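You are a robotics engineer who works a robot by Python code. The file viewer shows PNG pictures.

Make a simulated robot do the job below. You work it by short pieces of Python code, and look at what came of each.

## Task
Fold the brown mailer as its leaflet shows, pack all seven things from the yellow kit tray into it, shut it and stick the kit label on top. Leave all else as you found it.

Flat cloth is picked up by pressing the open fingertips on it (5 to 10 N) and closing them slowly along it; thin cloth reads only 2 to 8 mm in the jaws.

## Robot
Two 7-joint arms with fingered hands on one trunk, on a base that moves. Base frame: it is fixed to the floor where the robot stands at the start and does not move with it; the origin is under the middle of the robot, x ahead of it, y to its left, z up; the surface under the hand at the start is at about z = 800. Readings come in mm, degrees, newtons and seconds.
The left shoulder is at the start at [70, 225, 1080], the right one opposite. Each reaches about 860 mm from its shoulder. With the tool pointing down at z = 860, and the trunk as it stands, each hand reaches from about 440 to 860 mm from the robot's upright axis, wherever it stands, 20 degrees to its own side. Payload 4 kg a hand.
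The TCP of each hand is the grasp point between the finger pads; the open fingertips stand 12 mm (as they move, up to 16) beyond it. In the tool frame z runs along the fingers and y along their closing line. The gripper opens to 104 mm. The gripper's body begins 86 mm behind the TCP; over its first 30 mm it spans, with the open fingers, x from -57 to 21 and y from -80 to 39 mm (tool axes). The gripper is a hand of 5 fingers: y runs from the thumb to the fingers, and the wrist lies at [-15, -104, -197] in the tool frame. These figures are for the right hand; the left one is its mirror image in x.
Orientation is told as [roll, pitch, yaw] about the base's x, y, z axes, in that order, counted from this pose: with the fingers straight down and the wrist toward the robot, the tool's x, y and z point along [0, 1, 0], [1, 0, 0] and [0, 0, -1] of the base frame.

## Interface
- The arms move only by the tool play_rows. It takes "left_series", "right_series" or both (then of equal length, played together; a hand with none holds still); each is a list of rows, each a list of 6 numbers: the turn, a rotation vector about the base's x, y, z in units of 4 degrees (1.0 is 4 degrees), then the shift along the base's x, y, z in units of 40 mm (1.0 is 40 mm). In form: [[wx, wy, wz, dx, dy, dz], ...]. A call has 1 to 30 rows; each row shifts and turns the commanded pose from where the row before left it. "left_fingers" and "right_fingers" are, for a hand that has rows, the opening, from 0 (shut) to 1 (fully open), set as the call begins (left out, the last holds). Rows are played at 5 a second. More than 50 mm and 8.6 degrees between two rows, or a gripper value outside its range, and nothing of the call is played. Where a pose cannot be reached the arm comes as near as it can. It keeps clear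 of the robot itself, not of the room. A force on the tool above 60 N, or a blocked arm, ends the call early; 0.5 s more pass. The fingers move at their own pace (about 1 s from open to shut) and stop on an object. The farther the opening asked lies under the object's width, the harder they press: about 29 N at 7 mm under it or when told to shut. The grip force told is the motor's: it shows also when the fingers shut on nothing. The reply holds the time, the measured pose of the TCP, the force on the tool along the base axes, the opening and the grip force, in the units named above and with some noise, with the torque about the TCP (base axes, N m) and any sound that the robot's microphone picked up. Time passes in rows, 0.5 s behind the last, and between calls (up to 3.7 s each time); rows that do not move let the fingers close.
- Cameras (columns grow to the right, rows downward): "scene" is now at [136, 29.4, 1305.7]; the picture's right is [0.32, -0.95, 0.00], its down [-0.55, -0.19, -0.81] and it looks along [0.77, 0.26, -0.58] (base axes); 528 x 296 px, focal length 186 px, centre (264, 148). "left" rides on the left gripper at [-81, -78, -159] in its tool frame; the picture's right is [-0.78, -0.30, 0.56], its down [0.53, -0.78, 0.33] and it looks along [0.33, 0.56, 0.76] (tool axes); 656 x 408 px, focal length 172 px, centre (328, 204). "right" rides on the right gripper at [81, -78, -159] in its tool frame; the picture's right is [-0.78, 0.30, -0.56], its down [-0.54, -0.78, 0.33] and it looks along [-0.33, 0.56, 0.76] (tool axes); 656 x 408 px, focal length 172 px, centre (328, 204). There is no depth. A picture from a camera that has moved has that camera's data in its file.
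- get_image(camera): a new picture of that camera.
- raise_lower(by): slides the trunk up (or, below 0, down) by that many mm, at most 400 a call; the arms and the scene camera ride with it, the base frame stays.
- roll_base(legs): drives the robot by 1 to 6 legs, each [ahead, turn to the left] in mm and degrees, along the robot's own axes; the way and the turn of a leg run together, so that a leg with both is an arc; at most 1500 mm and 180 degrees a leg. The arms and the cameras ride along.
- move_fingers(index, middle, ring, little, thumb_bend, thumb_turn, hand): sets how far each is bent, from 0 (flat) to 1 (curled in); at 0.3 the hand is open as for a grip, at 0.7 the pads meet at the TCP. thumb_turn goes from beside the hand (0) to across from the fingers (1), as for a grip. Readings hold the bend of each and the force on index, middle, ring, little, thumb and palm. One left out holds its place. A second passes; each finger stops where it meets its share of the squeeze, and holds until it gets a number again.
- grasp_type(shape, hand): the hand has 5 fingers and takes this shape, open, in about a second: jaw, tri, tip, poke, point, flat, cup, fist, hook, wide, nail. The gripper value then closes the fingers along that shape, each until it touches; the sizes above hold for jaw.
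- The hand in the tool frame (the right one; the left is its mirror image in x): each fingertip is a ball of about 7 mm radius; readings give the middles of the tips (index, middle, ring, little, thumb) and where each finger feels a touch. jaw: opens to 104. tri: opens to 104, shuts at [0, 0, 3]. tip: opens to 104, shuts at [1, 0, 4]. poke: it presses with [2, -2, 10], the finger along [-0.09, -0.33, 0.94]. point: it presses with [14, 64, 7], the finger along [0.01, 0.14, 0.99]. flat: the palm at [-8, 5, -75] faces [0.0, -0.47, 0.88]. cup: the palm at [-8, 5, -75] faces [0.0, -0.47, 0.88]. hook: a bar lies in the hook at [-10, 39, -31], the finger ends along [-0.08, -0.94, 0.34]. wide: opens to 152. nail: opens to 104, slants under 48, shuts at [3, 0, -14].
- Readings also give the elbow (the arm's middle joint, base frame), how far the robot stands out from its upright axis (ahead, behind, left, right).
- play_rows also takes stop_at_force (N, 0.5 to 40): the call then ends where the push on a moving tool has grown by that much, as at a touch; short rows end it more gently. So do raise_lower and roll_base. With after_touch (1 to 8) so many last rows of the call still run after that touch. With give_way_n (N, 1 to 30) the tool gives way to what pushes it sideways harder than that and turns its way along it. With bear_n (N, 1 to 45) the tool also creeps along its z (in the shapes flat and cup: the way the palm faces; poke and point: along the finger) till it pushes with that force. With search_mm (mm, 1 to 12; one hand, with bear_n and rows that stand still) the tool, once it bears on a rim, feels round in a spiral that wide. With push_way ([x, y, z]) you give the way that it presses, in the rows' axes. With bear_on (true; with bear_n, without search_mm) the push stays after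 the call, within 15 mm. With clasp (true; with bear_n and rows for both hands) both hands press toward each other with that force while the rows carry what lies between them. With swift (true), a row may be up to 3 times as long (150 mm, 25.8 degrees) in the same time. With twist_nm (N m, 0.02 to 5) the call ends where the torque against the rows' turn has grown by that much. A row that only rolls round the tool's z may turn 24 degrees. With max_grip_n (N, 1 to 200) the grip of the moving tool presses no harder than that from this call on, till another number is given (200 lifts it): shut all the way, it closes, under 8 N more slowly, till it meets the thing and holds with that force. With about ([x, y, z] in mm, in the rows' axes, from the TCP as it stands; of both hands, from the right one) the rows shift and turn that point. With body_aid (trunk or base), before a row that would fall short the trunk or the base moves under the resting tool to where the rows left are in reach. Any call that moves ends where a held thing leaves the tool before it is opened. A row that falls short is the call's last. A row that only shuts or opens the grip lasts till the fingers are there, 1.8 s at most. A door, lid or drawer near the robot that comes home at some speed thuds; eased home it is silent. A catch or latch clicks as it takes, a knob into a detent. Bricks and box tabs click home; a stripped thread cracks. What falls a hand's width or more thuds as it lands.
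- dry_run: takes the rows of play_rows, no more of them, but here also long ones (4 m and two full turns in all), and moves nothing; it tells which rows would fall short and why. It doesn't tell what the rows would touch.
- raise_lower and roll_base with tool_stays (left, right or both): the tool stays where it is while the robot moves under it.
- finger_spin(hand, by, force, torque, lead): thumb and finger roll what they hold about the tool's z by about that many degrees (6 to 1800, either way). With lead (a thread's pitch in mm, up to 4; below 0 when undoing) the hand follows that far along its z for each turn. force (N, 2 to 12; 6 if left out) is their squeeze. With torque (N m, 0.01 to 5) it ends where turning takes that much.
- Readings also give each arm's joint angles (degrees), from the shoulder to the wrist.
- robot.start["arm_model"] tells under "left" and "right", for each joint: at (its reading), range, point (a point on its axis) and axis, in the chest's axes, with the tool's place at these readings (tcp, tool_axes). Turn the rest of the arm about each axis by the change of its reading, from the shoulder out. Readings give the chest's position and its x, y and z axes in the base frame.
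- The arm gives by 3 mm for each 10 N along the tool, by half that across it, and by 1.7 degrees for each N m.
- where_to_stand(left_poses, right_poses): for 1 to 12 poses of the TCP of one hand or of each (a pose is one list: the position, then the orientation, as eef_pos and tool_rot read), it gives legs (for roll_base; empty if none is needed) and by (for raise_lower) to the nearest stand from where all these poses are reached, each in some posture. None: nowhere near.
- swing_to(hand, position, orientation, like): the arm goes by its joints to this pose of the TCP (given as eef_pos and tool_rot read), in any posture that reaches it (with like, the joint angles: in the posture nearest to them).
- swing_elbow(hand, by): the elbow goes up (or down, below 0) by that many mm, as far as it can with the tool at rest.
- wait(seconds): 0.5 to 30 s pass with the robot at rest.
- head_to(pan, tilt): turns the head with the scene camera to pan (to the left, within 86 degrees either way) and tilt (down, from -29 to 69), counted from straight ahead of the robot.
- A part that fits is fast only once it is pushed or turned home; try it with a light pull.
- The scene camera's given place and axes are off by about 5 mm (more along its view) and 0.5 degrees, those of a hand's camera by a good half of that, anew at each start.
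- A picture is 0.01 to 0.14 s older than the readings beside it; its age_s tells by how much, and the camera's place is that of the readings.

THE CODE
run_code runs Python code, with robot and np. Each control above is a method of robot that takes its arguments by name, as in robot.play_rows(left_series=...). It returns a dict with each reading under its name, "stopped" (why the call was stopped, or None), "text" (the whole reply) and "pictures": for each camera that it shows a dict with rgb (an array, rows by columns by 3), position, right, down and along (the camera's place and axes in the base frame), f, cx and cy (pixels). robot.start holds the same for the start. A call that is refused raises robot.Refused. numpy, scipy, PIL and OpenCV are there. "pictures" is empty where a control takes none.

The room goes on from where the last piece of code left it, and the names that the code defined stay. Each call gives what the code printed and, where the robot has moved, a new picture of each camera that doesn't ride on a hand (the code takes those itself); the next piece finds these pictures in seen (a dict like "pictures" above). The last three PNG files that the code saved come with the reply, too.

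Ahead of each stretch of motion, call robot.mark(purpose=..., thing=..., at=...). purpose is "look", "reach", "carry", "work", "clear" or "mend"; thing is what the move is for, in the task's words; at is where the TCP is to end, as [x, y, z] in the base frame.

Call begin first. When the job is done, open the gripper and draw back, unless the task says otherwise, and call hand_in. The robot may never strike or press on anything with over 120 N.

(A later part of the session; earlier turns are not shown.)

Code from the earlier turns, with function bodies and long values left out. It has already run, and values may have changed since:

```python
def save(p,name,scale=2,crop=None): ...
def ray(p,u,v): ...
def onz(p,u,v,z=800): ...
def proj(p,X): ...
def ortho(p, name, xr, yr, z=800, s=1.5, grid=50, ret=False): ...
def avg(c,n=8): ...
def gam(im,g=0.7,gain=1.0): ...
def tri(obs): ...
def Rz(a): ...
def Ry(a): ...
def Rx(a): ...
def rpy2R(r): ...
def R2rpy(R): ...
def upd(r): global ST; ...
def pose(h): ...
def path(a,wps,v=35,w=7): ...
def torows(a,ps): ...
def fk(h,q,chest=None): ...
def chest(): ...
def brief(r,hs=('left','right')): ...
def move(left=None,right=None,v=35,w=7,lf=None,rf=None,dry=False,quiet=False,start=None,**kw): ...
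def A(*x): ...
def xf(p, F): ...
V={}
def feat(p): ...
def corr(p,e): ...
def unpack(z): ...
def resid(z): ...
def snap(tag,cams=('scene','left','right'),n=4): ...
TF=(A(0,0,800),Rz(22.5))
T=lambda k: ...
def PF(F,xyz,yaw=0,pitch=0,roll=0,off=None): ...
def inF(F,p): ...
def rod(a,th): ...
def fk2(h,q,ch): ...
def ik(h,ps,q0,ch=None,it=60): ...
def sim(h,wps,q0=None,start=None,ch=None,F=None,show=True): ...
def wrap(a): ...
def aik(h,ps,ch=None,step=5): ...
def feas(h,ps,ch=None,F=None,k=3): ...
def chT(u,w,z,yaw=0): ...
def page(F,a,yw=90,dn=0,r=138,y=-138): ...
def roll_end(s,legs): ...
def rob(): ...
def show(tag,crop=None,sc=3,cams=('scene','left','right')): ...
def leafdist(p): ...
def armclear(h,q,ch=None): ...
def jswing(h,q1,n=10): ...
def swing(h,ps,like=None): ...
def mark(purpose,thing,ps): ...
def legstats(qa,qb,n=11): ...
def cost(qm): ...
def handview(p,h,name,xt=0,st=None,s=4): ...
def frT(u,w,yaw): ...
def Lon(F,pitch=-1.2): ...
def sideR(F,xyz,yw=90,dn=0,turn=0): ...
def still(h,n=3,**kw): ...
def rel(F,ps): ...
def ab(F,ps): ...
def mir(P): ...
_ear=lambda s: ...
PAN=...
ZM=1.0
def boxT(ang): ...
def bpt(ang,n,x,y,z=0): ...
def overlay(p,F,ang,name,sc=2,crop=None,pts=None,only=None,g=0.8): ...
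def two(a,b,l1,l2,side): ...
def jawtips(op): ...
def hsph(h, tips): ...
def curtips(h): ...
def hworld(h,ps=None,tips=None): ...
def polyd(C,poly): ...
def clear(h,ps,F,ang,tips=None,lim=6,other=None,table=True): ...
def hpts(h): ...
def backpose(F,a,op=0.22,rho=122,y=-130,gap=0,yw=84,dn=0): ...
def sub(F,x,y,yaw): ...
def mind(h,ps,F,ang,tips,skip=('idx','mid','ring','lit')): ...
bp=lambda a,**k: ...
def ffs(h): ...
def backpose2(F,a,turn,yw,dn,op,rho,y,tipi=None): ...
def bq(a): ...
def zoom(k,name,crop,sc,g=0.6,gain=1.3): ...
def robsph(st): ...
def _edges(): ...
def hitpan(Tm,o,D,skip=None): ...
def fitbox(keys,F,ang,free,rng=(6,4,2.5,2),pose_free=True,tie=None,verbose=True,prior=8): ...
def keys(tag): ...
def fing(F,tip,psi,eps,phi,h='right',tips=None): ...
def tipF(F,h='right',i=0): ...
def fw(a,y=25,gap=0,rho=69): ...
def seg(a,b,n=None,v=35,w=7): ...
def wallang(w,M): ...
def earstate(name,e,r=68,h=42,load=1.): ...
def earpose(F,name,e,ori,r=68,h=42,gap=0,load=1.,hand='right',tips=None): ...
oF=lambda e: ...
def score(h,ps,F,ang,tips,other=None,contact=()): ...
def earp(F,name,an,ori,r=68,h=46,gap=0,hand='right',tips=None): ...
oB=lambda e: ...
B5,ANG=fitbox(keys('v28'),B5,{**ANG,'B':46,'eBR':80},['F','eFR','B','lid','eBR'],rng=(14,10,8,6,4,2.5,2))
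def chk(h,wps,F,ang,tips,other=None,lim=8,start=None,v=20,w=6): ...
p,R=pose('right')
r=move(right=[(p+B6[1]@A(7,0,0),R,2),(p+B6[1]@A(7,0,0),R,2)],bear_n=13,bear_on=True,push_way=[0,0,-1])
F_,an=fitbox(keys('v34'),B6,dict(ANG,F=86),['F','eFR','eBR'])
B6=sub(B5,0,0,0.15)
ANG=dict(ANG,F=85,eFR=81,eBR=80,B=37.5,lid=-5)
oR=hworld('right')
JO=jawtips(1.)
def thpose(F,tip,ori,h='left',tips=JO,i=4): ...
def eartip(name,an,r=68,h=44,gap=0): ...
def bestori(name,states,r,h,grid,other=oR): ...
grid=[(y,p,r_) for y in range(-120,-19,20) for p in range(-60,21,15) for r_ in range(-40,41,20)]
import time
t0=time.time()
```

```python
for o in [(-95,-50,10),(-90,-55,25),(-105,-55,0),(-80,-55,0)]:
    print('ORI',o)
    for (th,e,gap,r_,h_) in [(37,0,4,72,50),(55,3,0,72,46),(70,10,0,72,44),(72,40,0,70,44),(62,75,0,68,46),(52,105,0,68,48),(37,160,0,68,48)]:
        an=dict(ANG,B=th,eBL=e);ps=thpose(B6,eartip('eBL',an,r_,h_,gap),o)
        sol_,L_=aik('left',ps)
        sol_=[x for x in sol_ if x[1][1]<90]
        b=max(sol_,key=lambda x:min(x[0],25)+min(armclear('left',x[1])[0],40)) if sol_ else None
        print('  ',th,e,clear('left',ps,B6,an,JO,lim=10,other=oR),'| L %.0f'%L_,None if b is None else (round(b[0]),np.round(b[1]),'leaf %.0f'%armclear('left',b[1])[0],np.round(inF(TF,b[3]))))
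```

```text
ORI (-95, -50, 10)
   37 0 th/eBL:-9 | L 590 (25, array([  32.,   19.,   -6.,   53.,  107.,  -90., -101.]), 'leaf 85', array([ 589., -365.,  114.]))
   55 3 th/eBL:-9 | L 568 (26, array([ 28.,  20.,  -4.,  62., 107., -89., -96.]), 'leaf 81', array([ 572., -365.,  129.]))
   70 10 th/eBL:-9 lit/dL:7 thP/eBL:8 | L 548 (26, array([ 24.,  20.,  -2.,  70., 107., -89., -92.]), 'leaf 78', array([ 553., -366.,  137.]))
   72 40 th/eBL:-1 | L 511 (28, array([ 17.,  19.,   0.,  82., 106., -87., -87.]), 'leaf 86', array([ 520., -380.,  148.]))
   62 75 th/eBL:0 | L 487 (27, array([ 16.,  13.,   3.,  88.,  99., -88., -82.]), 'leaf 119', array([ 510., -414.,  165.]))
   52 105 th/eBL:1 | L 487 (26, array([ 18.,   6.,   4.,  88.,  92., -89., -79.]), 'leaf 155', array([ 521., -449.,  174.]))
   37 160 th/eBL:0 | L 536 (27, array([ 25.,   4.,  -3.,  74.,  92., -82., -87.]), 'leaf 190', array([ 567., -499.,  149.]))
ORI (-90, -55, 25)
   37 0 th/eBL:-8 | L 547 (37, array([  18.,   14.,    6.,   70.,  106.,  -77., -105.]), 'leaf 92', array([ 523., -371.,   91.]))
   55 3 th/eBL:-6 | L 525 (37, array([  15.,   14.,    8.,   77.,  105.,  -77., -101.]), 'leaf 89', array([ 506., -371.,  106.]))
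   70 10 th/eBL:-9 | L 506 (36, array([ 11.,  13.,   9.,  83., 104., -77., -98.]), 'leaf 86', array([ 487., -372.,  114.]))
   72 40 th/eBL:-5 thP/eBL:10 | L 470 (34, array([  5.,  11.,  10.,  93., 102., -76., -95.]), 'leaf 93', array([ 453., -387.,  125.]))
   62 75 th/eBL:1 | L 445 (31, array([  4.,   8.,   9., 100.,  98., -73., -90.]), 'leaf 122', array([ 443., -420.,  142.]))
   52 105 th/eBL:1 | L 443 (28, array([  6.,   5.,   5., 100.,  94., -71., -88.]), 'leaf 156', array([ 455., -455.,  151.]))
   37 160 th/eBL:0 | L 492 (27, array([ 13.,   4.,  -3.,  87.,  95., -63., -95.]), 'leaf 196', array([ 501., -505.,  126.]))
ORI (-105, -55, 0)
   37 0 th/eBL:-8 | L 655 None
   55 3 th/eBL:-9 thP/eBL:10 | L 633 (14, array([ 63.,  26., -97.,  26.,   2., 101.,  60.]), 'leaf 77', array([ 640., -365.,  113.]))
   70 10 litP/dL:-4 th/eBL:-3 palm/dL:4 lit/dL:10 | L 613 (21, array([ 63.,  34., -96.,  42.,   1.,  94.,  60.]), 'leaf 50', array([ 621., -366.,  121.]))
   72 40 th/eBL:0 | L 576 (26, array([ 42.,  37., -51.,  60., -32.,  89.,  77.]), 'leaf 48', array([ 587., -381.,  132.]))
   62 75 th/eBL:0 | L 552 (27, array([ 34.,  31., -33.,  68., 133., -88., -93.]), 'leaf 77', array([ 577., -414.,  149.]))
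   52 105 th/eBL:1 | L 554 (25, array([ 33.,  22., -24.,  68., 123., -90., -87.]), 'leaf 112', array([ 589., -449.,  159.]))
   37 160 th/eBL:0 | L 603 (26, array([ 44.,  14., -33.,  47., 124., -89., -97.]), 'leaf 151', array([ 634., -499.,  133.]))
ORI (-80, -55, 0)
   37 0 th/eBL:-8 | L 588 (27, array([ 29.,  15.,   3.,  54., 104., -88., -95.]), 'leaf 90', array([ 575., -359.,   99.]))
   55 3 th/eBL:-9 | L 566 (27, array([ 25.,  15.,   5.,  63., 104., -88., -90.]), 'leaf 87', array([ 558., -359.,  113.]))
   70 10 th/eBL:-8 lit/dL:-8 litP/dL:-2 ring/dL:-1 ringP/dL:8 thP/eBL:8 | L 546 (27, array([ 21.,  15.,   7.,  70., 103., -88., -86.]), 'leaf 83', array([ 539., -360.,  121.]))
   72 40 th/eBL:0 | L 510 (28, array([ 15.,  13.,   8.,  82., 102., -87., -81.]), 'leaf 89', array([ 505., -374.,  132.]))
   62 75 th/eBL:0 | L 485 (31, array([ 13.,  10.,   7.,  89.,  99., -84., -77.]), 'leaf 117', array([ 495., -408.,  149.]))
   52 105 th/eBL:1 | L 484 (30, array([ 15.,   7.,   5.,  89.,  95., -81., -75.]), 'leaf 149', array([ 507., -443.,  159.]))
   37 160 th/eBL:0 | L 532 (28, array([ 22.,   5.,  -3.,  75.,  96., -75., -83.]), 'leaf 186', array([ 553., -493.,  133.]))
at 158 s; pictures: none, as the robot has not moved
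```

```python
lib7='''
from scipy.optimize import minimize
def subT(ang,need):
    Tm={}
    for n,(par,hp,ax,poly) in PAN.items():
        if n not in need: continue
        if par is None: Tm[n]=(np.eye(3),A(0,0,ZM));continue
        Rp,tp=Tm[par];Ri=rod(A(ax[0],ax[1],0),np.radians(ang.get(n,0)));h=A(hp[0],hp[1],0)
        Tm[n]=(Rp@Ri,tp+Rp@(h-Ri@h))
    return Tm
def polyc(C,poly):
    Pp=np.array(poly,float);E=np.roll(Pp,-1,0)-Pp;D=C[:,None,:2]-Pp[None]
    cr=E[None,:,0]*D[...,1]-E[None,:,1]*D[...,0];ins=(cr>=0).all(1)|(cr<=0).all(1)
    t=np.clip((D*E[None]).sum(-1)/(E*E).sum(-1),0,1);v=D-t[...,None]*E[None];j=np.linalg.norm(v,axis=-1).argmin(1)
    v=v[np.arange(len(C)),j]*(~ins)[:,None];return np.c_[v,C[:,2]]
def qs(h,poses,F,ang,dofs,pans,tips,mu=.4,every=4,extra=None,out=True):
    # dofs: name->(k,rest,fric,grav(q dict)) in N mm, deg ; poses: list of TCP poses (dense) or (pose,tips)
    need=set(pans)
    for n in pans:
        while PAN[n][0]: n=PAN[n][0];need.add(n)
    names=list(dofs);q=A(*[ang.get(n,0) for n in names]);prev=[];log=[];Cp=None
    for it,ps in enumerate(poses):
        tp=tips(it) if callable(tips) else tips
        nm,C,r=hworld(h,ps,tp);C=(C-F[0])@F[1];q0=q.copy()
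        Tm=subT(dict(ang,**dict(zip(names,q))),need);near={}
        for k in pans:
            R,t=Tm[k];d=np.linalg.norm(polyc((C-t)@R,PAN[k][3]),axis=1)-r;i=np.where(d<14)[0]
            if len(i): near[k]=i
        def E(x):
            an=dict(ang,**dict(zip(names,x)));Tm=subT(an,need);e=0
            for j,n in enumerate(names):
                k_,rest,fr,g=dofs[n];e+=np.pi/180*(.5*k_*(x[j]-rest)**2+fr*np.sqrt((x[j]-q0[j])**2+.01))+(g(an) if g else 0)
            for k,i in near.items():
                R,t=Tm[k];d=np.linalg.norm(polyc((C[i]-t)@R,PAN[k][3]),axis=1)-r[i]-1.3;e+=1.5*(np.minimum(d,0)**2).sum()
            for k,i,N,loc,nr,c0 in prev:
                R,t=Tm[k];s=(C[i]-t)@R-c0;s=s-nr*(s@nr);e+=mu*N*np.sqrt(s@s+.02)
            return e+(extra(an,Tm) if extra else 0)
        q=minimize(E,q,method='BFGS',options={'gtol':2e-3,'eps':1e-4,'maxiter':40}).x
        Tm=subT(dict(ang,**dict(zip(names,q))),need);prev=[];cs={}
        for k,i in near.items():
            R,t=Tm[k];L=(C[i]-t)@R;v=polyc(L,PAN[k][3]);dd=np.linalg.norm(v,axis=1);d=dd-r[i]-1.3
            for a in np.where(d<0)[0]:
                N=-3*d[a];prev.append((k,i[a],N,L[a]-v[a],v[a]/dd[a],L[a]));key=(nm[i[a]],k)
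                if key not in cs or N>cs[key][0]: cs[key]=(N,L[a]-v[a],v[a,2]/dd[a])
        log.append((q.copy(),cs))
        if out and (it%every==0 or it==len(poses)-1): print(it,np.round(q),' '.join('%s/%s %.1fN (%.0f,%.0f) n%.1f'%(a,b,v[0],v[1][0],v[1][1],v[2]) for (a,b),v in cs.items()))
    return log
'''
exec(lib7)
dB={'B':(3.4,70,25,lambda an:90*np.sin(np.radians(an['B']))),'eBL':(0.05,0,48,None)}
def fp(tip,yaw,pitch,roll,op,i=0): return thpose(B6,tip,(yaw,pitch,roll),'left',jawtips(op),i)
op=.55
WB=[fp((172,206,70),0,8,0,op),fp((168,206,30),0,8,0,op),fp((135,206,38),0,8,0,op),fp((100,206,45),0,5,0,op),fp((65,196,48),-5,0,0,op),fp((40,170,52),-10,0,0,op),fp((35,135,55),-15,-5,0,op),fp((50,100,58),-15,-10,0,op),fp((80,78,58),-10,-15,0,op),fp((100,72,48),-5,-15,0,op)]
ps_=path(WB[0],WB[1:],v=3,w=1.5);print(len(ps_))
t0=time.time();lg=qs('left',ps_,B6,ANG,dB,['B','eBL','lid','dL'],jawtips(op));print(time.time()-t0)
```

```text
107
0 [43. -0.] 
4 [45. -0.] 
8 [45. -0.] 
12 [46. -0.] 
16 [46. -0.] 
20 [47. -0.] 
24 [51.  0.] idx/eBL 0.3N (166,203) n-0.9
28 [59.  1.] idx/eBL 0.1N (163,204) n-1.0 mid/eBL 0.5N (157,222) n-1.0
32 [66.  4.] idx/eBL 0.5N (166,203) n-1.0 mid/eBL 0.2N (158,221) n-1.0
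36 [68. 11.] idx/eBL 0.6N (164,204) n-1.0
40 [72. 18.] idxP/eBL 1.2N (168,198) n-0.4
44 [76. 25.] idxP/eBL 2.7N (168,198) n-0.6
48 [80. 33.] idxP/eBL 1.0N (168,198) n-0.6
52 [81. 44.] idxP/eBL 1.5N (168,198) n-0.7
56 [81. 55.] idxP/eBL 0.7N (168,194) n-1.0
60 [81. 67.] idxP/eBL 0.8N (167,195) n-1.0
64 [79. 79.] idxP/eBL 0.9N (167,196) n-1.0
68 [78. 92.] idxP/eBL 0.8N (167,197) n-1.0
72 [ 76. 102.] idxP/eBL 0.7N (164,203) n-1.0
76 [ 72. 110.] idxP/eBL 0.7N (162,206) n-1.0
80 [ 68. 117.] idxP/eBL 0.7N (159,211) n-1.0
84 [ 65. 124.] idx/eBL 0.7N (125,204) n-1.0
88 [ 61. 131.] idx/eBL 0.8N (124,205) n-1.0
92 [ 56. 138.] idx/eBL 0.8N (124,205) n-1.0
96 [ 52. 145.] idx/eBL 0.8N (126,206) n-1.0
100 [ 49. 152.] idx/eBL 0.8N (128,205) n-1.0
104 [ 47. 160.] idx/eBL 0.8N (130,203) n-1.0
106 [ 46. 164.] idx/eBL 0.8N (131,203) n-1.0
2.55259370803833
at 158 s; pictures: none, as the robot has not moved
```

```python
def armsim(h,wps,start=None,q0=None,ch=None,other=None,tips=None):
    q=np.array(q0 if q0 is not None else ST[h+'_joint angles'],float);a=start or pose(h)
    for b in wps:
        mx=0;cl=999;od=999
        for s in path(a,[b[:2]],v=25,w=5):
            q,e,Pj=ik(h,s,q,ch);mx=max(mx,e);cl=min(cl,armclear(h,q,ch)[0])
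            if other is not None:
                n,C,r=hworld(h,s,tips);od=min(od,(np.linalg.norm(C[:,None]-other[1][None],axis=-1)-r[:,None]-other[2][None]).min())
        a=b[:2];print(h,'err %.0f/%.0f'%(e,mx),'q',np.round(q),'elb',np.round(inF(TF,Pj[3])),'wr',np.round(inF(TF,Pj[5])),'leaf %.0f oth %.0f'%(cl,od))
    return q
op=.55
WB=[fp((172,205,75),-10,6,0,op),fp((170,205,30),-5,6,0,op),fp((135,205,40),-5,6,0,op),fp((100,205,50),-5,5,0,op),fp((66,196,58),-10,3,0,op),fp((42,172,62),-15,0,0,op),fp((36,136,64),-20,-5,0,op),fp((50,102,64),-20,-10,0,op),fp((78,80,60),-15,-15,0,op),fp((101,72,46),-10,-15,0,op)]
ps_=path(WB[0],WB[1:],v=3,w=1.5)
lg=qs('left',ps_,B6,dict(ANG,B=38),dB,['B','eBL','lid','dL'],jawtips(op),every=6)
AP=[PF(B6,(15,60,70),-75,0,0),PF(B6,(70,150,105),-40,3,0),WB[0]]
chk('left',AP+WB[1:2],B6,ANG,jawtips(op),oR,lim=10)
qq=armsim('left',AP+WB[1:],other=oR,tips=jawtips(op))
def tp_(tip,yaw,pitch=0,roll=0): return fp(tip,yaw,pitch,roll,op,4)
def eF(e,r=66,z=56,gap=0):
    p=eartip('eFL',dict(ANG,eFL=e),r,50,gap);p[2]=z;return p
WF=[tp_(eF(0,z=110,gap=10),-45,-5),tp_(eF(0,gap=8),-45,-5)]+[tp_(eF(e),y,p_) for e,y,p_ in ((10,-45,-5),(35,-52,-8),(60,-60,-10),(85,-68,-10),(110,-68,-10),(135,-62,-10),(152,-56,-10),(166,-52,-10))]
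ps_=path(WF[0],WF[1:],v=3,w=1.5)
an=dict(ANG,B=42,eBL=82)
lg=qs('left',ps_,B6,an,{'eFL':(0.05,0,48,None)},['F','eFL','eBL','B'],jawtips(op),every=6)
UP=[fp((70,80,130),-20,-10,0,op),PF(B6,(-20,140,135),-35,-5,0)]
chk('left',UP+WF[:2],B6,an,jawtips(op),oR,lim=10,start=WB[-1])
armsim('left',UP+WF,start=WB[-1],q0=qq,other=oR,tips=jawtips(op))
```

```text
0 [43. -0.] 
6 [45. -0.] 
12 [46. -0.] 
18 [46. -0.] 
24 [47. -0.] 
30 [58.  0.] idx/eBL 0.5N (166,203) n-1.0
36 [68.  4.] idx/eBL 0.6N (162,202) n-1.0
42 [70. 16.] idx/eBL 0.6N (167,201) n-1.0
48 [72. 31.] idx/eBL 0.7N (166,201) n-1.0
54 [72. 45.] idx/eBL 0.8N (165,204) n-1.0
60 [73. 61.] idxP/eBL 0.8N (167,201) n-0.9
66 [74. 76.] idxP/eBL 1.1N (166,203) n-0.9
72 [73. 91.] idxP/eBL 0.8N (165,204) n-0.9
78 [ 72. 104.] idxP/eBL 0.2N (164,207) n-0.8 idx/eBL 0.6N (162,208) n-1.0
84 [ 69. 115.] idx/eBL 0.7N (161,210) n-1.0
90 [ 65. 126.] idx/eBL 0.8N (131,205) n-1.0
96 [ 59. 136.] idx/eBL 0.8N (130,204) n-1.0
102 [ 53. 147.] idx/eBL 0.8N (130,206) n-1.0
108 [ 49. 158.] idx/eBL 0.9N (130,203) n-1.0
112 [ 47. 166.] idx/eBL 0.9N (131,202) n-1.0
left err 0/0 q [ 65.  40. -85. 109.  71. -48.  -4.] elb [ 342. -312.  300.] wr [ 467. -594.  267.] leaf 90 oth 46
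left err 0/0 q [ 67.  50. -80. 113.  57. -58.  30.] elb [ 312. -270.  322.] wr [ 470. -537.  307.] leaf 95 oth 56
left err 0/0 q [ 65.  48. -78. 101.  49. -66.  51.] elb [ 317. -277.  315.] wr [ 520. -511.  290.] leaf 96 oth 117
left err 0/0 q [ 61.  46. -80.  98.  42. -64.  59.] elb [ 317. -287.  293.] wr [ 516. -521.  245.] leaf 92 oth 180
left err 0/0 q [ 60.  49. -80. 107.  40. -67.  63.] elb [ 302. -272.  297.] wr [ 480. -523.  255.] leaf 96 oth 156
left err 0/0 q [ 59.  53. -80. 116.  37. -70.  67.] elb [ 287. -258.  300.] wr [ 442. -524.  263.] leaf 107 oth 122
left err 0/0 q [ 57.  56. -81. 124.  34. -69.  68.] elb [ 271. -245.  304.] wr [ 404. -524.  267.] leaf 120 oth 85
left err 0/0 q [ 55.  56. -82. 129.  28. -69.  69.] elb [ 268. -246.  298.] wr [ 374. -535.  264.] leaf 131 oth 50
left err 0/0 q [ 53.  53. -84. 130.  20. -68.  69.] elb [ 275. -257.  283.] wr [ 358. -555.  253.] leaf 128 oth 19
left err 0/0 q [ 52.  47. -84. 127.  12. -69.  73.] elb [ 291. -282.  262.] wr [ 359. -584.  238.] leaf 107 oth 1
left err 0/0 q [ 49.  40. -84. 122.   3. -72.  78.] elb [ 304. -312.  238.] wr [ 368. -616.  219.] leaf 94 oth 6
left err 0/0 q [ 49.  35. -83. 115.   2. -75.  80.] elb [ 315. -337.  226.] wr [ 387. -638.  205.] leaf 93 oth 21
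0 [0.] 
6 [0.] 
12 [0.] 
18 [0.] 
24 [8.] th/eFL 0.7N (-146,201) n-1.0
30 [24.] th/eFL 0.8N (-145,200) n-1.0
36 [40.] th/eFL 0.8N (-143,200) n-1.0
42 [55.] th/eFL 0.7N (-142,200) n-1.0
48 [70.] th/eFL 0.8N (-141,200) n-1.0
54 [85.] th/eFL 0.8N (-141,201) n-1.0
60 [100.] th/eFL 0.8N (-141,199) n-1.0
66 [115.] th/eFL 0.9N (-141,200) n-1.0
72 [132.] th/eFL 0.8N (-141,200) n-1.0
78 [149.] th/eFL 0.6N (-166,193) n-1.0
84 [168.] th/eFL 0.9N (-167,194) n-1.0
   seg 3 [-87. 175.  80.] th/eFL:7
   seg 3 [-87. 175.  62.] th/eFL:8
left err 0/0 q [ 59.  43. -78. 128.  23. -77.  68.] elb [ 323. -300.  281.] wr [ 380. -605.  304.] leaf 91 oth 34
left err 0/0 q [ 61.  57. -79. 137.  37. -64.  54.] elb [ 274. -242.  318.] wr [ 352. -542.  322.] leaf 104 oth 41
left err 25/25 q [ 72.  71. -98. 140.  44. -43.  41.] elb [ 221. -203.  367.] wr [ 329. -485.  298.] leaf 159 oth 65
left err 0/18 q [  64.   68. -103.  140.   19.  -44.   55.] elb [ 225. -208.  343.] wr [ 299. -495.  249.] leaf 176 oth 86
left err 0/0 q [  66.   67. -103.  137.   23.  -42.   53.] elb [ 232. -211.  346.] wr [ 318. -494.  249.] leaf 167 oth 81
left err 0/0 q [  70.   66. -105.  131.   30.  -33.   43.] elb [ 243. -215.  352.] wr [ 348. -486.  245.] leaf 152 oth 84
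left err 0/0 q [  76.   62. -110.  126.   40.  -25.   32.] elb [ 269. -228.  361.] wr [ 380. -492.  241.] leaf 136 oth 90
left err 0/0 q [  84.   54. -117.  121.   52.  -19.   21.] elb [ 307. -252.  378.] wr [ 406. -512.  241.] leaf 127 oth 83
left err 0/0 q [  80.   50. -112.  120.   48.  -23.   27.] elb [ 322. -268.  362.] wr [ 408. -541.  241.] leaf 122 oth 55
left err 0/0 q [  71.   47. -103.  123.   35.  -34.   40.] elb [ 324. -280.  327.] wr [ 387. -571.  241.] leaf 111 oth 15
left err 0/0 q [ 65.  45. -98. 126.  26. -44.  49.] elb [ 323. -289.  303.] wr [ 364. -590.  241.] leaf 102 oth -12
left err 0/0 q [ 61.  44. -96. 129.  20. -50.  55.] elb [ 322. -296.  287.] wr [ 344. -602.  241.] leaf 97 oth -21
at 158 s; pictures: none, as the robot has not moved
```

```python
WB=[fp((172,205,75),-15,6,0,op),fp((170,205,30),-10,6,0,op),fp((135,205,40),-10,6,0,op),fp((100,205,50),-12,5,0,op),fp((66,196,58),-20,3,0,op),fp((42,172,62),-32,0,0,op),fp((36,136,64),-45,-4,0,op),fp((50,102,64),-52,-8,0,op),fp((76,80,60),-52,-12,5,op),fp((99,72,47),-48,-14,12,op)]
ps_=path(WB[0],WB[1:],v=3,w=1.5)
lg=qs('left',ps_,B6,dict(ANG,B=38),dB,['B','eBL','lid','dL'],jawtips(op),every=6)
AP=[PF(B6,(15,60,70),-75,0,0),PF(B6,(70,150,105),-42,3,0),WB[0]]
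qq=armsim('left',AP+WB[1:],other=oR,tips=jawtips(op))
WF=[tp_(eF(0,z=110,gap=10),-50,-5),tp_(eF(0,gap=8),-50,-5)]+[tp_(eF(e),y,p_,r_) for e,y,p_,r_ in ((10,-50,-5,0),(35,-56,-8,0),(60,-64,-12,0),(85,-72,-16,0),(110,-76,-22,-3),(135,-76,-28,-8),(152,-74,-32,-12),(166,-72,-34,-15))]
ps_=path(WF[0],WF[1:],v=3,w=1.5)
an=dict(ANG,B=42,eBL=82)
lg=qs('left',ps_,B6,an,{'eFL':(0.05,0,48,None)},['F','eFL','eBL','B'],jawtips(op),every=6)
UP=[fp((75,85,135),-50,-10,5,op),PF(B6,(-25,150,135),-50,-5,0)]
chk('left',UP+WF[:2],B6,an,jawtips(op),oR,lim=10,start=WB[-1])
armsim('left',UP+WF,start=WB[-1],q0=qq,other=oR,tips=jawtips(op))
```

```text
0 [43. -0.] 
6 [45. -0.] 
12 [46. -0.] 
18 [46. -0.] 
24 [47. -0.] 
30 [59.  0.] idx/eBL 0.5N (166,202) n-1.0
36 [69.  5.] idx/eBL 0.4N (167,200) n-1.0
42 [71. 18.] idx/eBL 0.8N (167,199) n-1.0
48 [73. 33.] idxP/eBL 0.0N (168,198) n-0.9 idx/eBL 0.7N (166,200) n-1.0
54 [74. 50.] idxP/eBL 1.1N (168,198) n-0.9
60 [75. 70.] idxP/eBL 0.8N (166,201) n-0.8
66 [74. 87.] idxP/eBL 0.8N (166,203) n-0.8
72 [ 74. 101.] idx/eBL 0.7N (163,209) n-1.0
78 [ 71. 113.] idx/eBL 0.7N (161,210) n-1.0
84 [ 66. 122.] idx/eBL 0.5N (158,216) n-1.0
90 [ 61. 133.] idx/eBL 0.6N (130,205) n-1.0 mid/eBL 0.2N (137,190) n-1.0
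96 [ 53. 144.] mid/eBL 0.8N (137,194) n-1.0 ring/eBL 0.2N (149,181) n-1.0
102 [ 45. 154.] mid/eBL 1.0N (136,193) n-1.0
106 [ 41. 162.] mid/eBL 1.0N (138,192) n-1.0
left err 0/0 q [ 65.  40. -85. 109.  71. -48.  -4.] elb [ 342. -312.  300.] wr [ 467. -594.  267.] leaf 90 oth 46
left err 0/0 q [ 67.  50. -80. 113.  58. -57.  28.] elb [ 312. -269.  323.] wr [ 472. -535.  307.] leaf 95 oth 58
left err 0/0 q [ 66.  49. -79. 100.  52. -62.  45.] elb [ 314. -274.  318.] wr [ 524. -501.  290.] leaf 93 oth 120
left err 0/0 q [ 61.  47. -80.  98.  45. -61.  52.] elb [ 314. -283.  297.] wr [ 518. -511.  245.] leaf 90 oth 184
left err 0/0 q [ 60.  51. -80. 107.  43. -64.  57.] elb [ 299. -267.  301.] wr [ 483. -513.  255.] leaf 95 oth 155
left err 0/0 q [ 59.  55. -80. 115.  40. -65.  59.] elb [ 281. -250.  307.] wr [ 446. -510.  263.] leaf 105 oth 122
left err 0/0 q [ 58.  59. -81. 122.  39. -61.  56.] elb [ 261. -235.  314.] wr [ 412. -502.  267.] leaf 119 oth 93
left err 0/0 q [ 58.  61. -83. 125.  39. -53.  47.] elb [ 252. -228.  318.] wr [ 394. -499.  264.] leaf 130 oth 78
left err 0/0 q [ 59.  60. -85. 123.  43. -44.  34.] elb [ 260. -234.  317.] wr [ 402. -503.  256.] leaf 129 oth 76
left err 0/0 q [ 60.  55. -87. 118.  47. -37.  26.] elb [ 279. -248.  310.] wr [ 425. -515.  244.] leaf 116 oth 75
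left err 0/0 q [ 57.  51. -84. 115.  34. -37.  31.] elb [ 291. -267.  288.] wr [ 430. -538.  229.] leaf 110 oth 61
left err 0/0 q [ 51.  45. -81. 113.  17. -44.  40.] elb [ 293. -288.  255.] wr [ 423. -567.  209.] leaf 104 oth 51
0 [0.] 
6 [0.] 
12 [0.] 
18 [0.] 
24 [8.] th/eFL 0.7N (-146,201) n-1.0
30 [24.] th/eFL 0.8N (-145,200) n-1.0
36 [40.] th/eFL 0.8N (-143,200) n-1.0
42 [57.] th/eFL 0.7N (-142,201) n-1.0
48 [72.] th/eFL 0.8N (-141,199) n-1.0
54 [87.] th/eFL 0.8N (-141,200) n-1.0
60 [102.] th/eFL 0.8N (-141,200) n-1.0
66 [117.] th/eFL 0.9N (-141,200) n-1.0
72 [132.] th/eFL 0.8N (-141,201) n-1.0
78 [149.] th/eFL 0.8N (-143,201) n-1.0
84 [165.] th/eFL 0.8N (-144,201) n-1.0
   seg 0 [ 74. 104.  62.] th/eBL:3
   seg 0 [ 69. 107.  80.] th/eBL:3
   seg 0 [ 65. 110.  98.] th/eBL:7
   seg 3 [-90. 173.  80.] th/eFL:7
   seg 3 [-89. 173.  62.] th/eFL:8
left err 0/0 q [ 65.  53. -80. 122.  46. -48.  31.] elb [ 299. -259.  321.] wr [ 428. -541.  310.] leaf 108 oth 46
left err 0/0 q [ 64.  63. -81. 134.  51. -51.  32.] elb [ 254. -223.  339.] wr [ 370. -511.  322.] leaf 130 oth 76
left err 26/26 q [ 70.  71. -96. 138.  51. -40.  30.] elb [ 218. -202.  365.] wr [ 338. -480.  297.] leaf 169 oth 87
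left err 0/20 q [  63.   69. -102.  139.   24.  -40.   47.] elb [ 222. -207.  345.] wr [ 305. -491.  249.] leaf 173 oth 89
left err 0/0 q [  66.   68. -102.  136.   28.  -39.   45.] elb [ 230. -210.  347.] wr [ 324. -489.  249.] leaf 165 oth 90
left err 0/0 q [  70.   66. -105.  130.   36.  -30.   35.] elb [ 242. -214.  353.] wr [ 354. -483.  245.] leaf 149 oth 93
left err 0/0 q [  76.   62. -111.  125.   48.  -20.   22.] elb [ 265. -225.  363.] wr [ 383. -484.  238.] leaf 133 oth 100
left err 0/0 q [  86.   56. -122.  120.   61.   -8.    8.] elb [ 301. -246.  386.] wr [ 407. -493.  230.] leaf 124 oth 96
left err 0/0 q [  97.   45. -139.  115.   68.   11.    8.] elb [ 344. -286.  425.] wr [ 422. -501.  215.] leaf 124 oth 72
left err 0/0 q [  96.   41. -142.  113.   66.   21.   13.] elb [ 359. -303.  421.] wr [ 423. -509.  197.] leaf 126 oth 50
left err 0/0 q [  93.   41. -140.  113.   66.   25.   13.] elb [ 359. -303.  407.] wr [ 415. -512.  184.] leaf 122 oth 38
left err 0/0 q [  90.   42. -139.  114.   67.   26.   12.] elb [ 356. -301.  396.] wr [ 403. -514.  175.] leaf 119 oth 31
at 158 s; pictures: none, as the robot has not moved
```

```python
mark('reach','back left ear of the mailer',WB[1])
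r=move(left=AP,lf=op,v=30,w=6)
print(r['right_contact_force'],r.get('right_still pressing with'),r['right_finger forces'],r['left_joint angles'],r['left_fingertips'])
snap('v35');F_,an=fitbox(keys('v35'),B6,ANG,['F','B','eFR','eBR'])
overlay(V['v35_scene'],F_,an,'s.png',4,crop=(150,70,420,250));overlay(V['v35_left'],F_,an,'l.png',2);overlay(V['v35_right'],F_,an,'r.png',2)
```

```text
t 162.0 stopped: None
left pos [758.6, -261.1, 871.6] rot [-0.5, 6.7, 9.9] F [0.5, 0.3, -0.5] T [0.01, 0.05, 0.02] open 58.2 grip 0.1 ff [0.1, 0.0, 0.0, 0.2, 0.0, 0.1] elb [396.0, -130.5, 1108.5]
  >> right_touch: [[5.4, -9.8, -7.5], [-11.0, -9.8, 1.7], -, -, [0.6, -12.4, 2.2]]
  >> left joints allow a turn about the tool's z of: [140.0, -160.0]
[-2.7, -1.8, 13.3] 13 [6.5, 8.4, 0.0, 0.1, 17.8, 0.1] [63.1, 48.8, -76.9, 99.4, 51.5, -61.8, 43.5] [[-5.5, 36.4, 4.0], [11.3, 36.1, 4.5], [28.1, 35.9, 0.0], [42.3, 37.9, -13.0], [0.0, -37.7, 4.5]]
pose [ 472.8 -758.2] yaw 2.6 {'F': (np.float64(86.9), 23), 'B': (np.float64(38.4), 0), 'eFR': (np.float64(80.1), 2), 'eBR': (np.float64(79.4), 39)} n 441 med 0.72
at 162 s; pictures: scene, s.png, l.png, r.png
```

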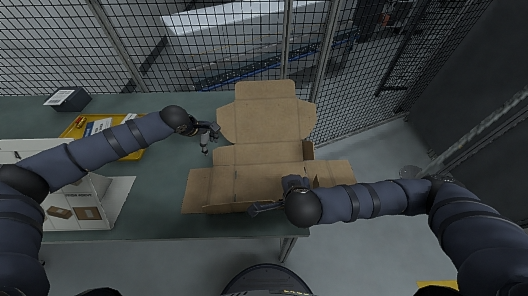

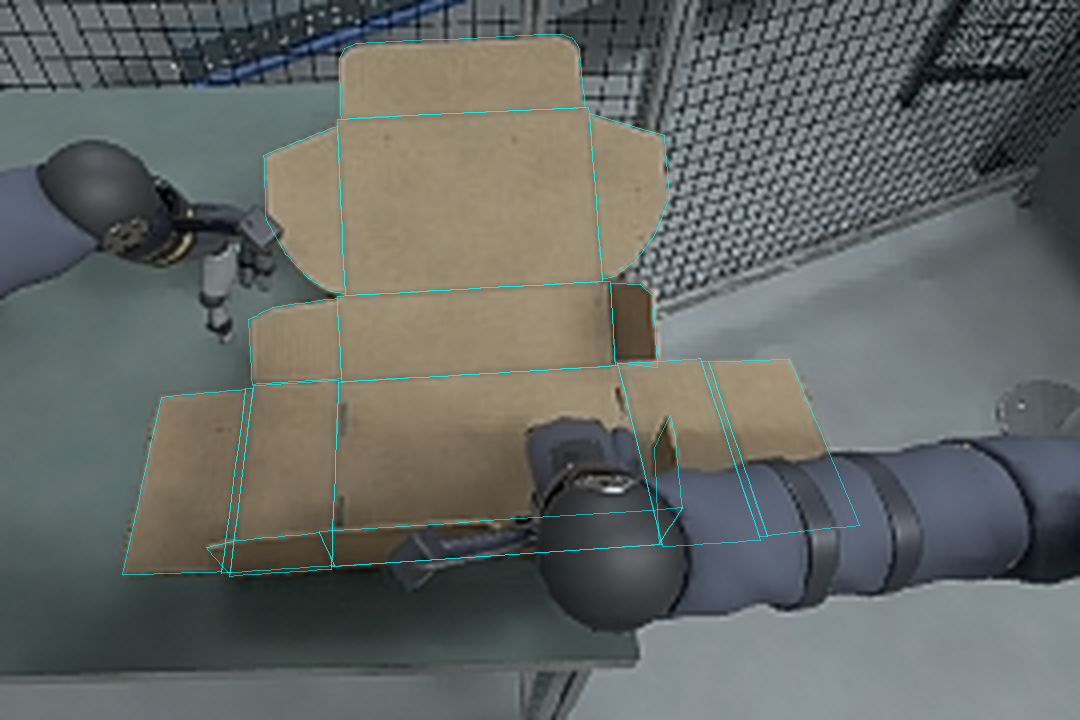

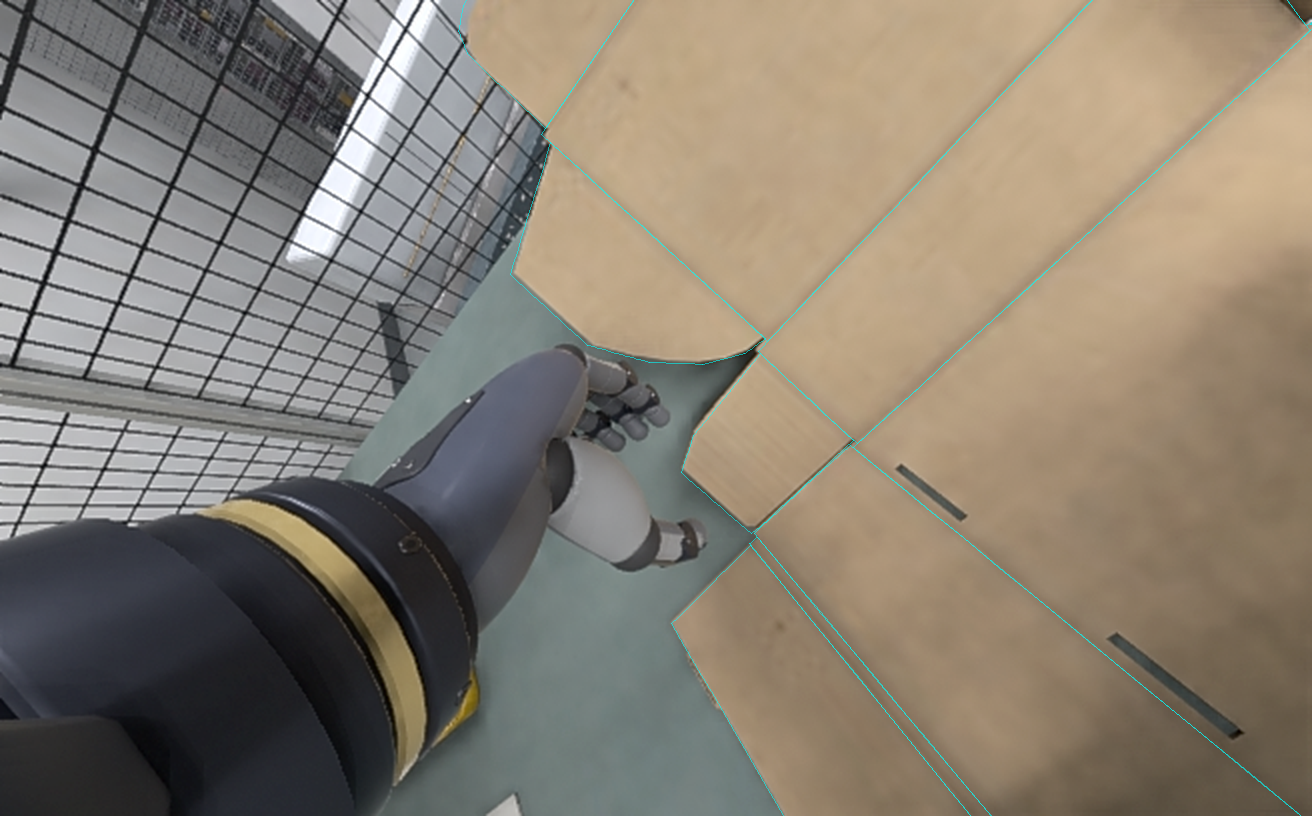

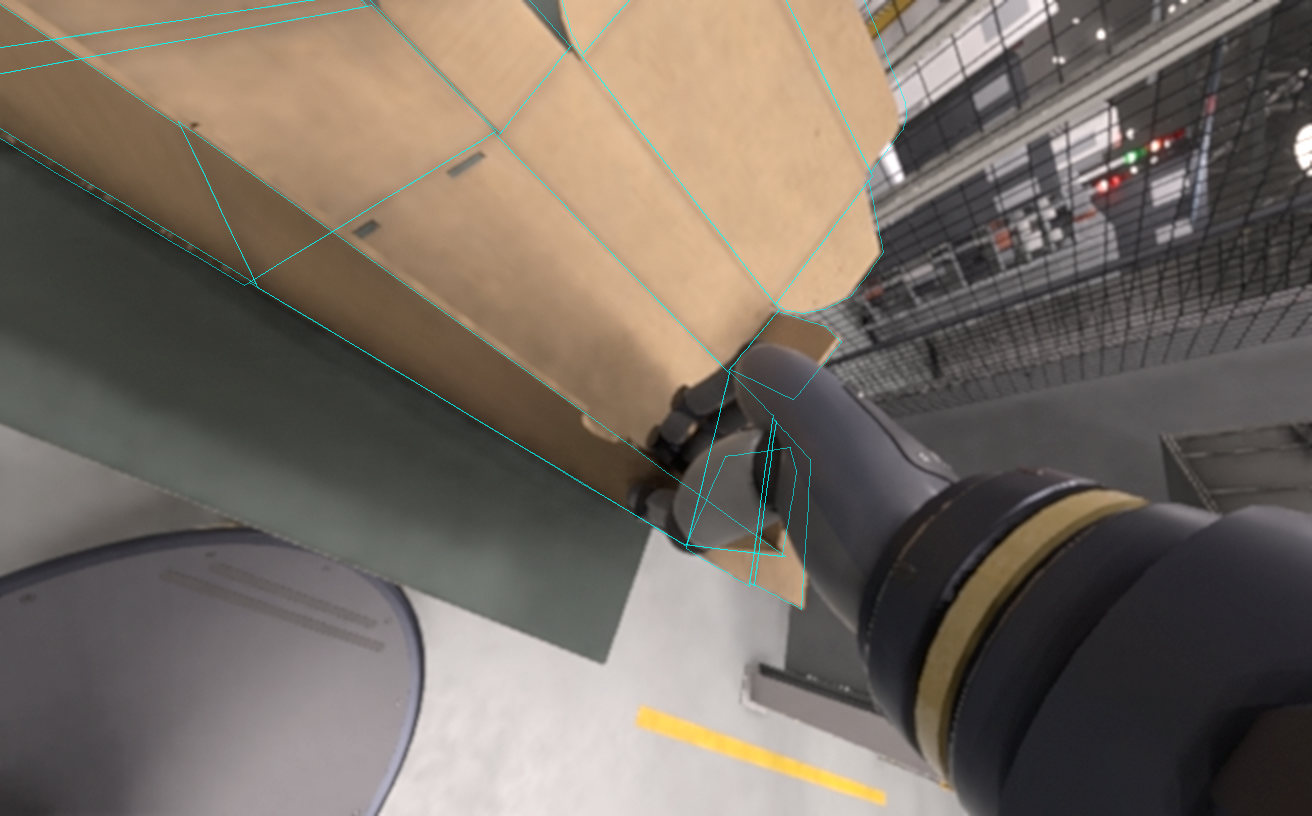

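```python
B6=F_
WB=[fp((172,205,75),-15,6,0,op),fp((170,203,30),-10,6,0,op),fp((135,203,40),-10,6,0,op),fp((100,203,50),-12,5,0,op),fp((66,195,58),-20,3,0,op),fp((42,172,62),-32,0,0,op),fp((36,136,64),-45,-4,0,op),fp((50,102,64),-52,-8,0,op),fp((76,80,60),-52,-12,5,op),fp((100,72,45),-48,-14,12,op)]
r=move(left=WB[1:2],v=25)
mark('work','back left ear of the mailer',WB[-1])
r=move(left=WB[2:6],v=18,w=6)
print(r['right_contact_force'],r.get('right_still pressing with'))
snap('v36');F_,an=fitbox(keys('v36'),B6,dict(ANG,B=73,eBL=65),['F','B','eBL','eBR','lid'])
overlay(V['v36_scene'],F_,an,'s.png',4,crop=(150,30,420,250));overlay(V['v36_left'],F_,an,'l.png',2)
```

```text
t 162.7 stopped: None
left pos [759.7, -267.6, 837.9] rot [-0.1, 5.6, 15.1] F [-0.3, 0.2, -0.8] T [0.02, -0.01, -0.02] open 58.2 grip 0.0 ff [0.0, 0.1, 0.0, 0.0, 0.0, 0.1] elb [398.6, -137.3, 1094.9]
  >> right_touch: [[4.8, -9.5, -7.5], [-11.2, -10.0, 1.6], -, -, [0.6, -13.5, 2.0]]
  >> left joints allow a turn about the tool's z of: [140.0, -160.0]
t 165.2 stopped: None
left pos [655.4, -336.1, 866.4] rot [0.2, 0.1, -6.5] F [0.7, 1.4, 0.5] T [-0.02, -0.01, 0.04] open 57.9 grip 0.0 ff [1.0, 0.0, 0.0, 0.0, 0.0, 0.0] elb [320.4, -110.9, 1117.0]
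  >> left_touch: [[-13.8, 44.1, -17.8], -, -, -, -]
  >> right_touch: [[5.4, -10.9, -6.6], [-11.5, -10.3, 1.2], -, -, [0.5, -13.8, 1.6]]
  >> left joints allow a turn about the tool's z of: [210.0, -120.0]
[-2.7, -2.5, 14.2] 13
pose [ 472.8 -758. ] yaw 2.8 {'F': (np.float64(86.4), 40), 'B': (np.float64(85.2), 0), 'eBL': (np.float64(67.8), 35), 'eBR': (np.float64(79.4), 22), 'lid': (np.float64(-4.0), 0)} n 450 med 0.54
at 165 s; pictures: scene, s.png, l.png
```

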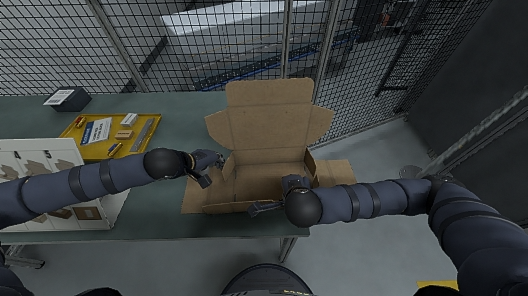

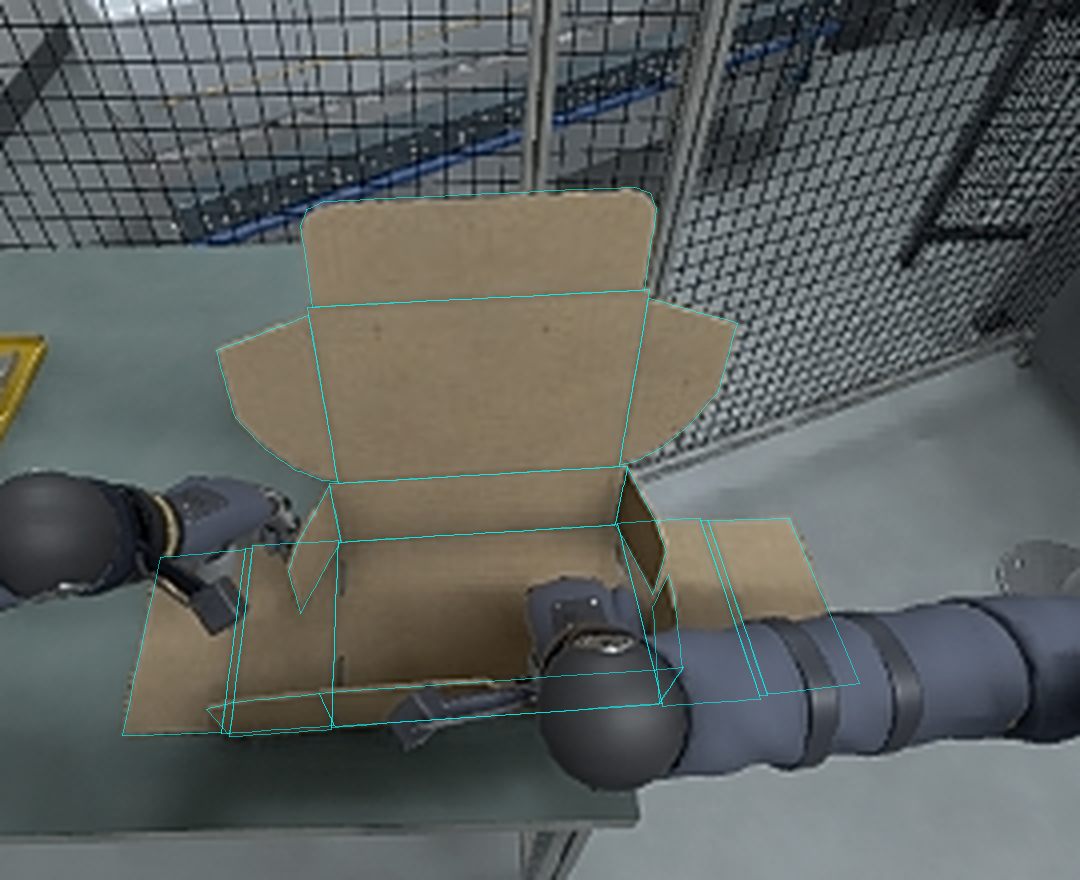

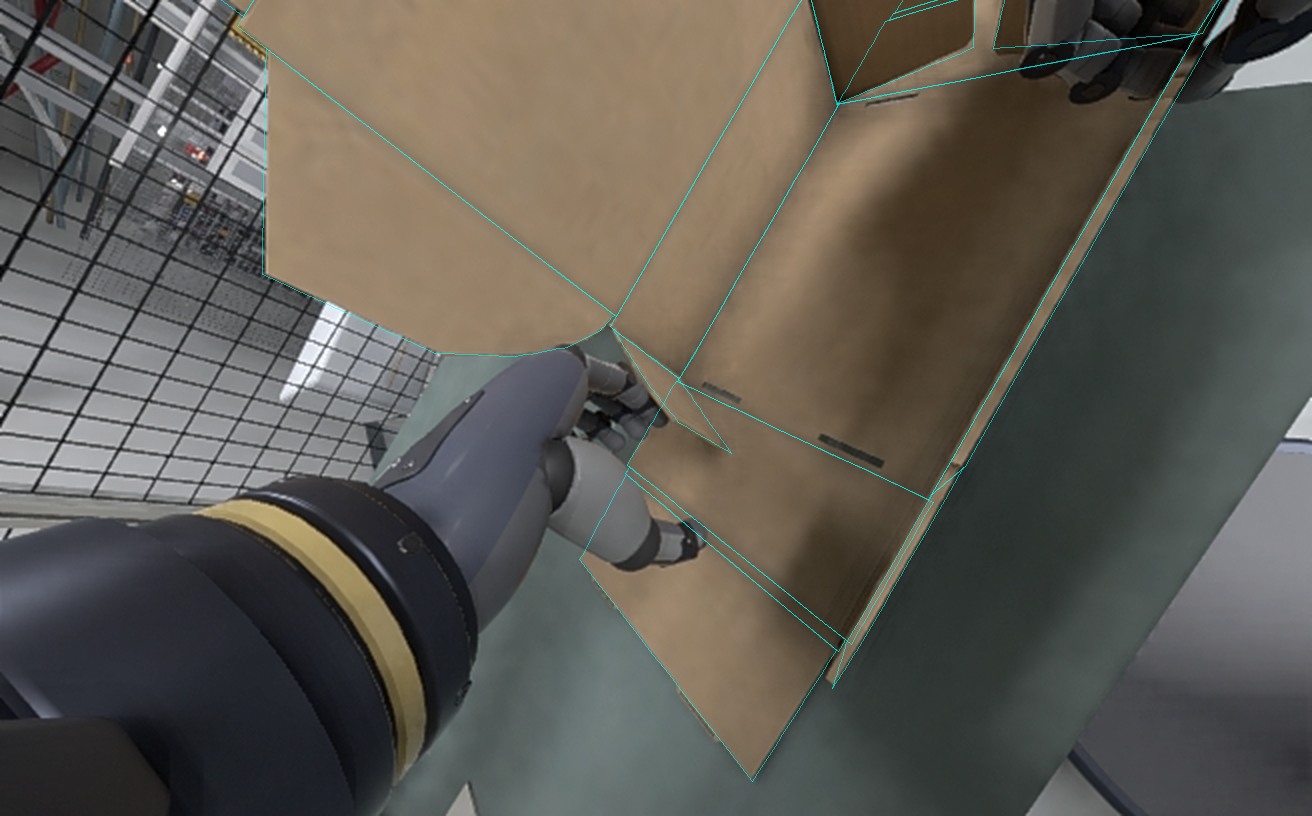

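```python
for rest,mu in ((75,.8),(85,1.0),(70,.5)):
    dB2={'B':(3.4,rest,25,lambda an:90*np.sin(np.radians(an['B']))),'eBL':(0.05,0,52,None)}
    ps_=path(WB[5],WB[6:],v=3,w=1.5)
    lg=qs('left',ps_,B6,dict(ANG,B=85,eBL=66),dB2,['B','eBL','lid','dL'],jawtips(op),every=6,mu=mu);print()
```

```text
0 [85. 69.] idx/eBL 0.9N (168,194) n-1.0
6 [84. 90.] idx/eBL 0.6N (167,193) n-1.0
12 [ 83. 107.] idx/eBL 0.9N (167,196) n-1.0
18 [ 81. 121.] idx/eBL 0.9N (167,196) n-1.0
24 [ 76. 136.] ring/eBL 1.3N (170,169) n-0.9
30 [ 65. 144.] ring/eBL 1.3N (152,172) n-1.0
36 [ 54. 152.] ring/eBL 1.3N (151,179) n-1.0
42 [ 46. 160.] mid/eBL 0.9N (138,191) n-1.0 ring/eBL 0.2N (151,179) n-1.0
45 [ 43. 166.] mid/eBL 1.1N (138,190) n-1.0

0 [85. 69.] idx/eBL 0.9N (168,194) n-1.0
6 [84. 90.] idx/eBL 0.9N (168,193) n-1.0
12 [ 84. 107.] idx/eBL 1.1N (168,194) n-1.0
18 [ 83. 122.] idx/eBL 0.9N (168,194) n-1.0
24 [ 81. 145.] ring/eBL 1.5N (169,163) n-1.0
30 [ 72. 154.] ring/eBL 1.0N (155,167) n-1.0 lit/eBL 0.0N (171,157) n-1.0
36 [ 62. 163.] ring/eBL 1.5N (155,174) n-1.0
42 [ 56. 174.] ring/eBL 1.3N (154,175) n-1.0
45 [ 52. 178.] ring/eBL 1.3N (154,176) n-1.0

0 [84. 70.] idx/eBL 0.7N (167,195) n-1.0
6 [83. 90.] idx/eBL 0.9N (168,193) n-0.8
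12 [ 82. 107.] idx/eBL 1.0N (168,197) n-0.8
18 [ 78. 120.] idx/eBL 1.0N (167,200) n-0.9
24 [ 68. 127.] idx/eBL 0.3N (135,203) n-1.0 ring/eBL 0.1N (169,179) n-1.0
30 [ 60. 138.] mid/eBL 0.8N (138,190) n-1.0 ring/eBL 0.3N (149,176) n-1.0
36 [ 50. 148.] mid/eBL 1.0N (137,194) n-1.0 ring/eBL 0.0N (149,182) n-1.0
42 [ 42. 157.] mid/eBL 1.1N (136,192) n-1.0
45 [ 39. 162.] mid/eBL 1.1N (137,192) n-1.0
at 165 s; pictures: none, as the robot has not moved
```

```python
r=move(left=WB[6:],v=18,w=6)
print(r['right_contact_force'],r.get('right_still pressing with'))
snap('v37');F_,an=fitbox(keys('v37'),B6,dict(ANG,B=48,eBL=165),['F','B','eBL','eBR','lid'])
overlay(V['v37_scene'],F_,an,'s.png',4,crop=(150,30,420,250));overlay(V['v37_left'],F_,an,'l.png',2);overlay(V['v37_right'],F_,an,'r.png',2)
```

```text
t 167.7 stopped: None
left pos [756.4, -394.0, 842.6] rot [11.8, -14.0, -23.0] F [-0.2, -0.5, -0.1] T [-0.02, -0.03, 0.02] open 57.3 grip 0.1 ff [0.5, 0.0, 0.1, 0.1, 0.1, 0.1] elb [384.1, -154.2, 1052.3]
  >> left_touch: [[-9.8, 37.6, 12.3], -, -, -, -]
  >> right_touch: [[5.5, -11.5, -6.8], [-10.5, -10.3, 0.9], -, -, [0.3, -12.8, 1.9]]
  >> left joints allow a turn about the tool's z of: [40.0, -120.0]
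[-3.1, -1.8, 11.8] 13
pose [ 473.7 -758.3] yaw 2.8 {'F': (np.float64(86.1), 24), 'B': (np.float64(39.8), 0), 'eBL': (np.float64(157.3), 36), 'eBR': (np.float64(79.5), 57), 'lid': (np.float64(-5.4), 0)} n 497 med 0.70
at 168 s; pictures: scene, s.png, l.png, r.png
```

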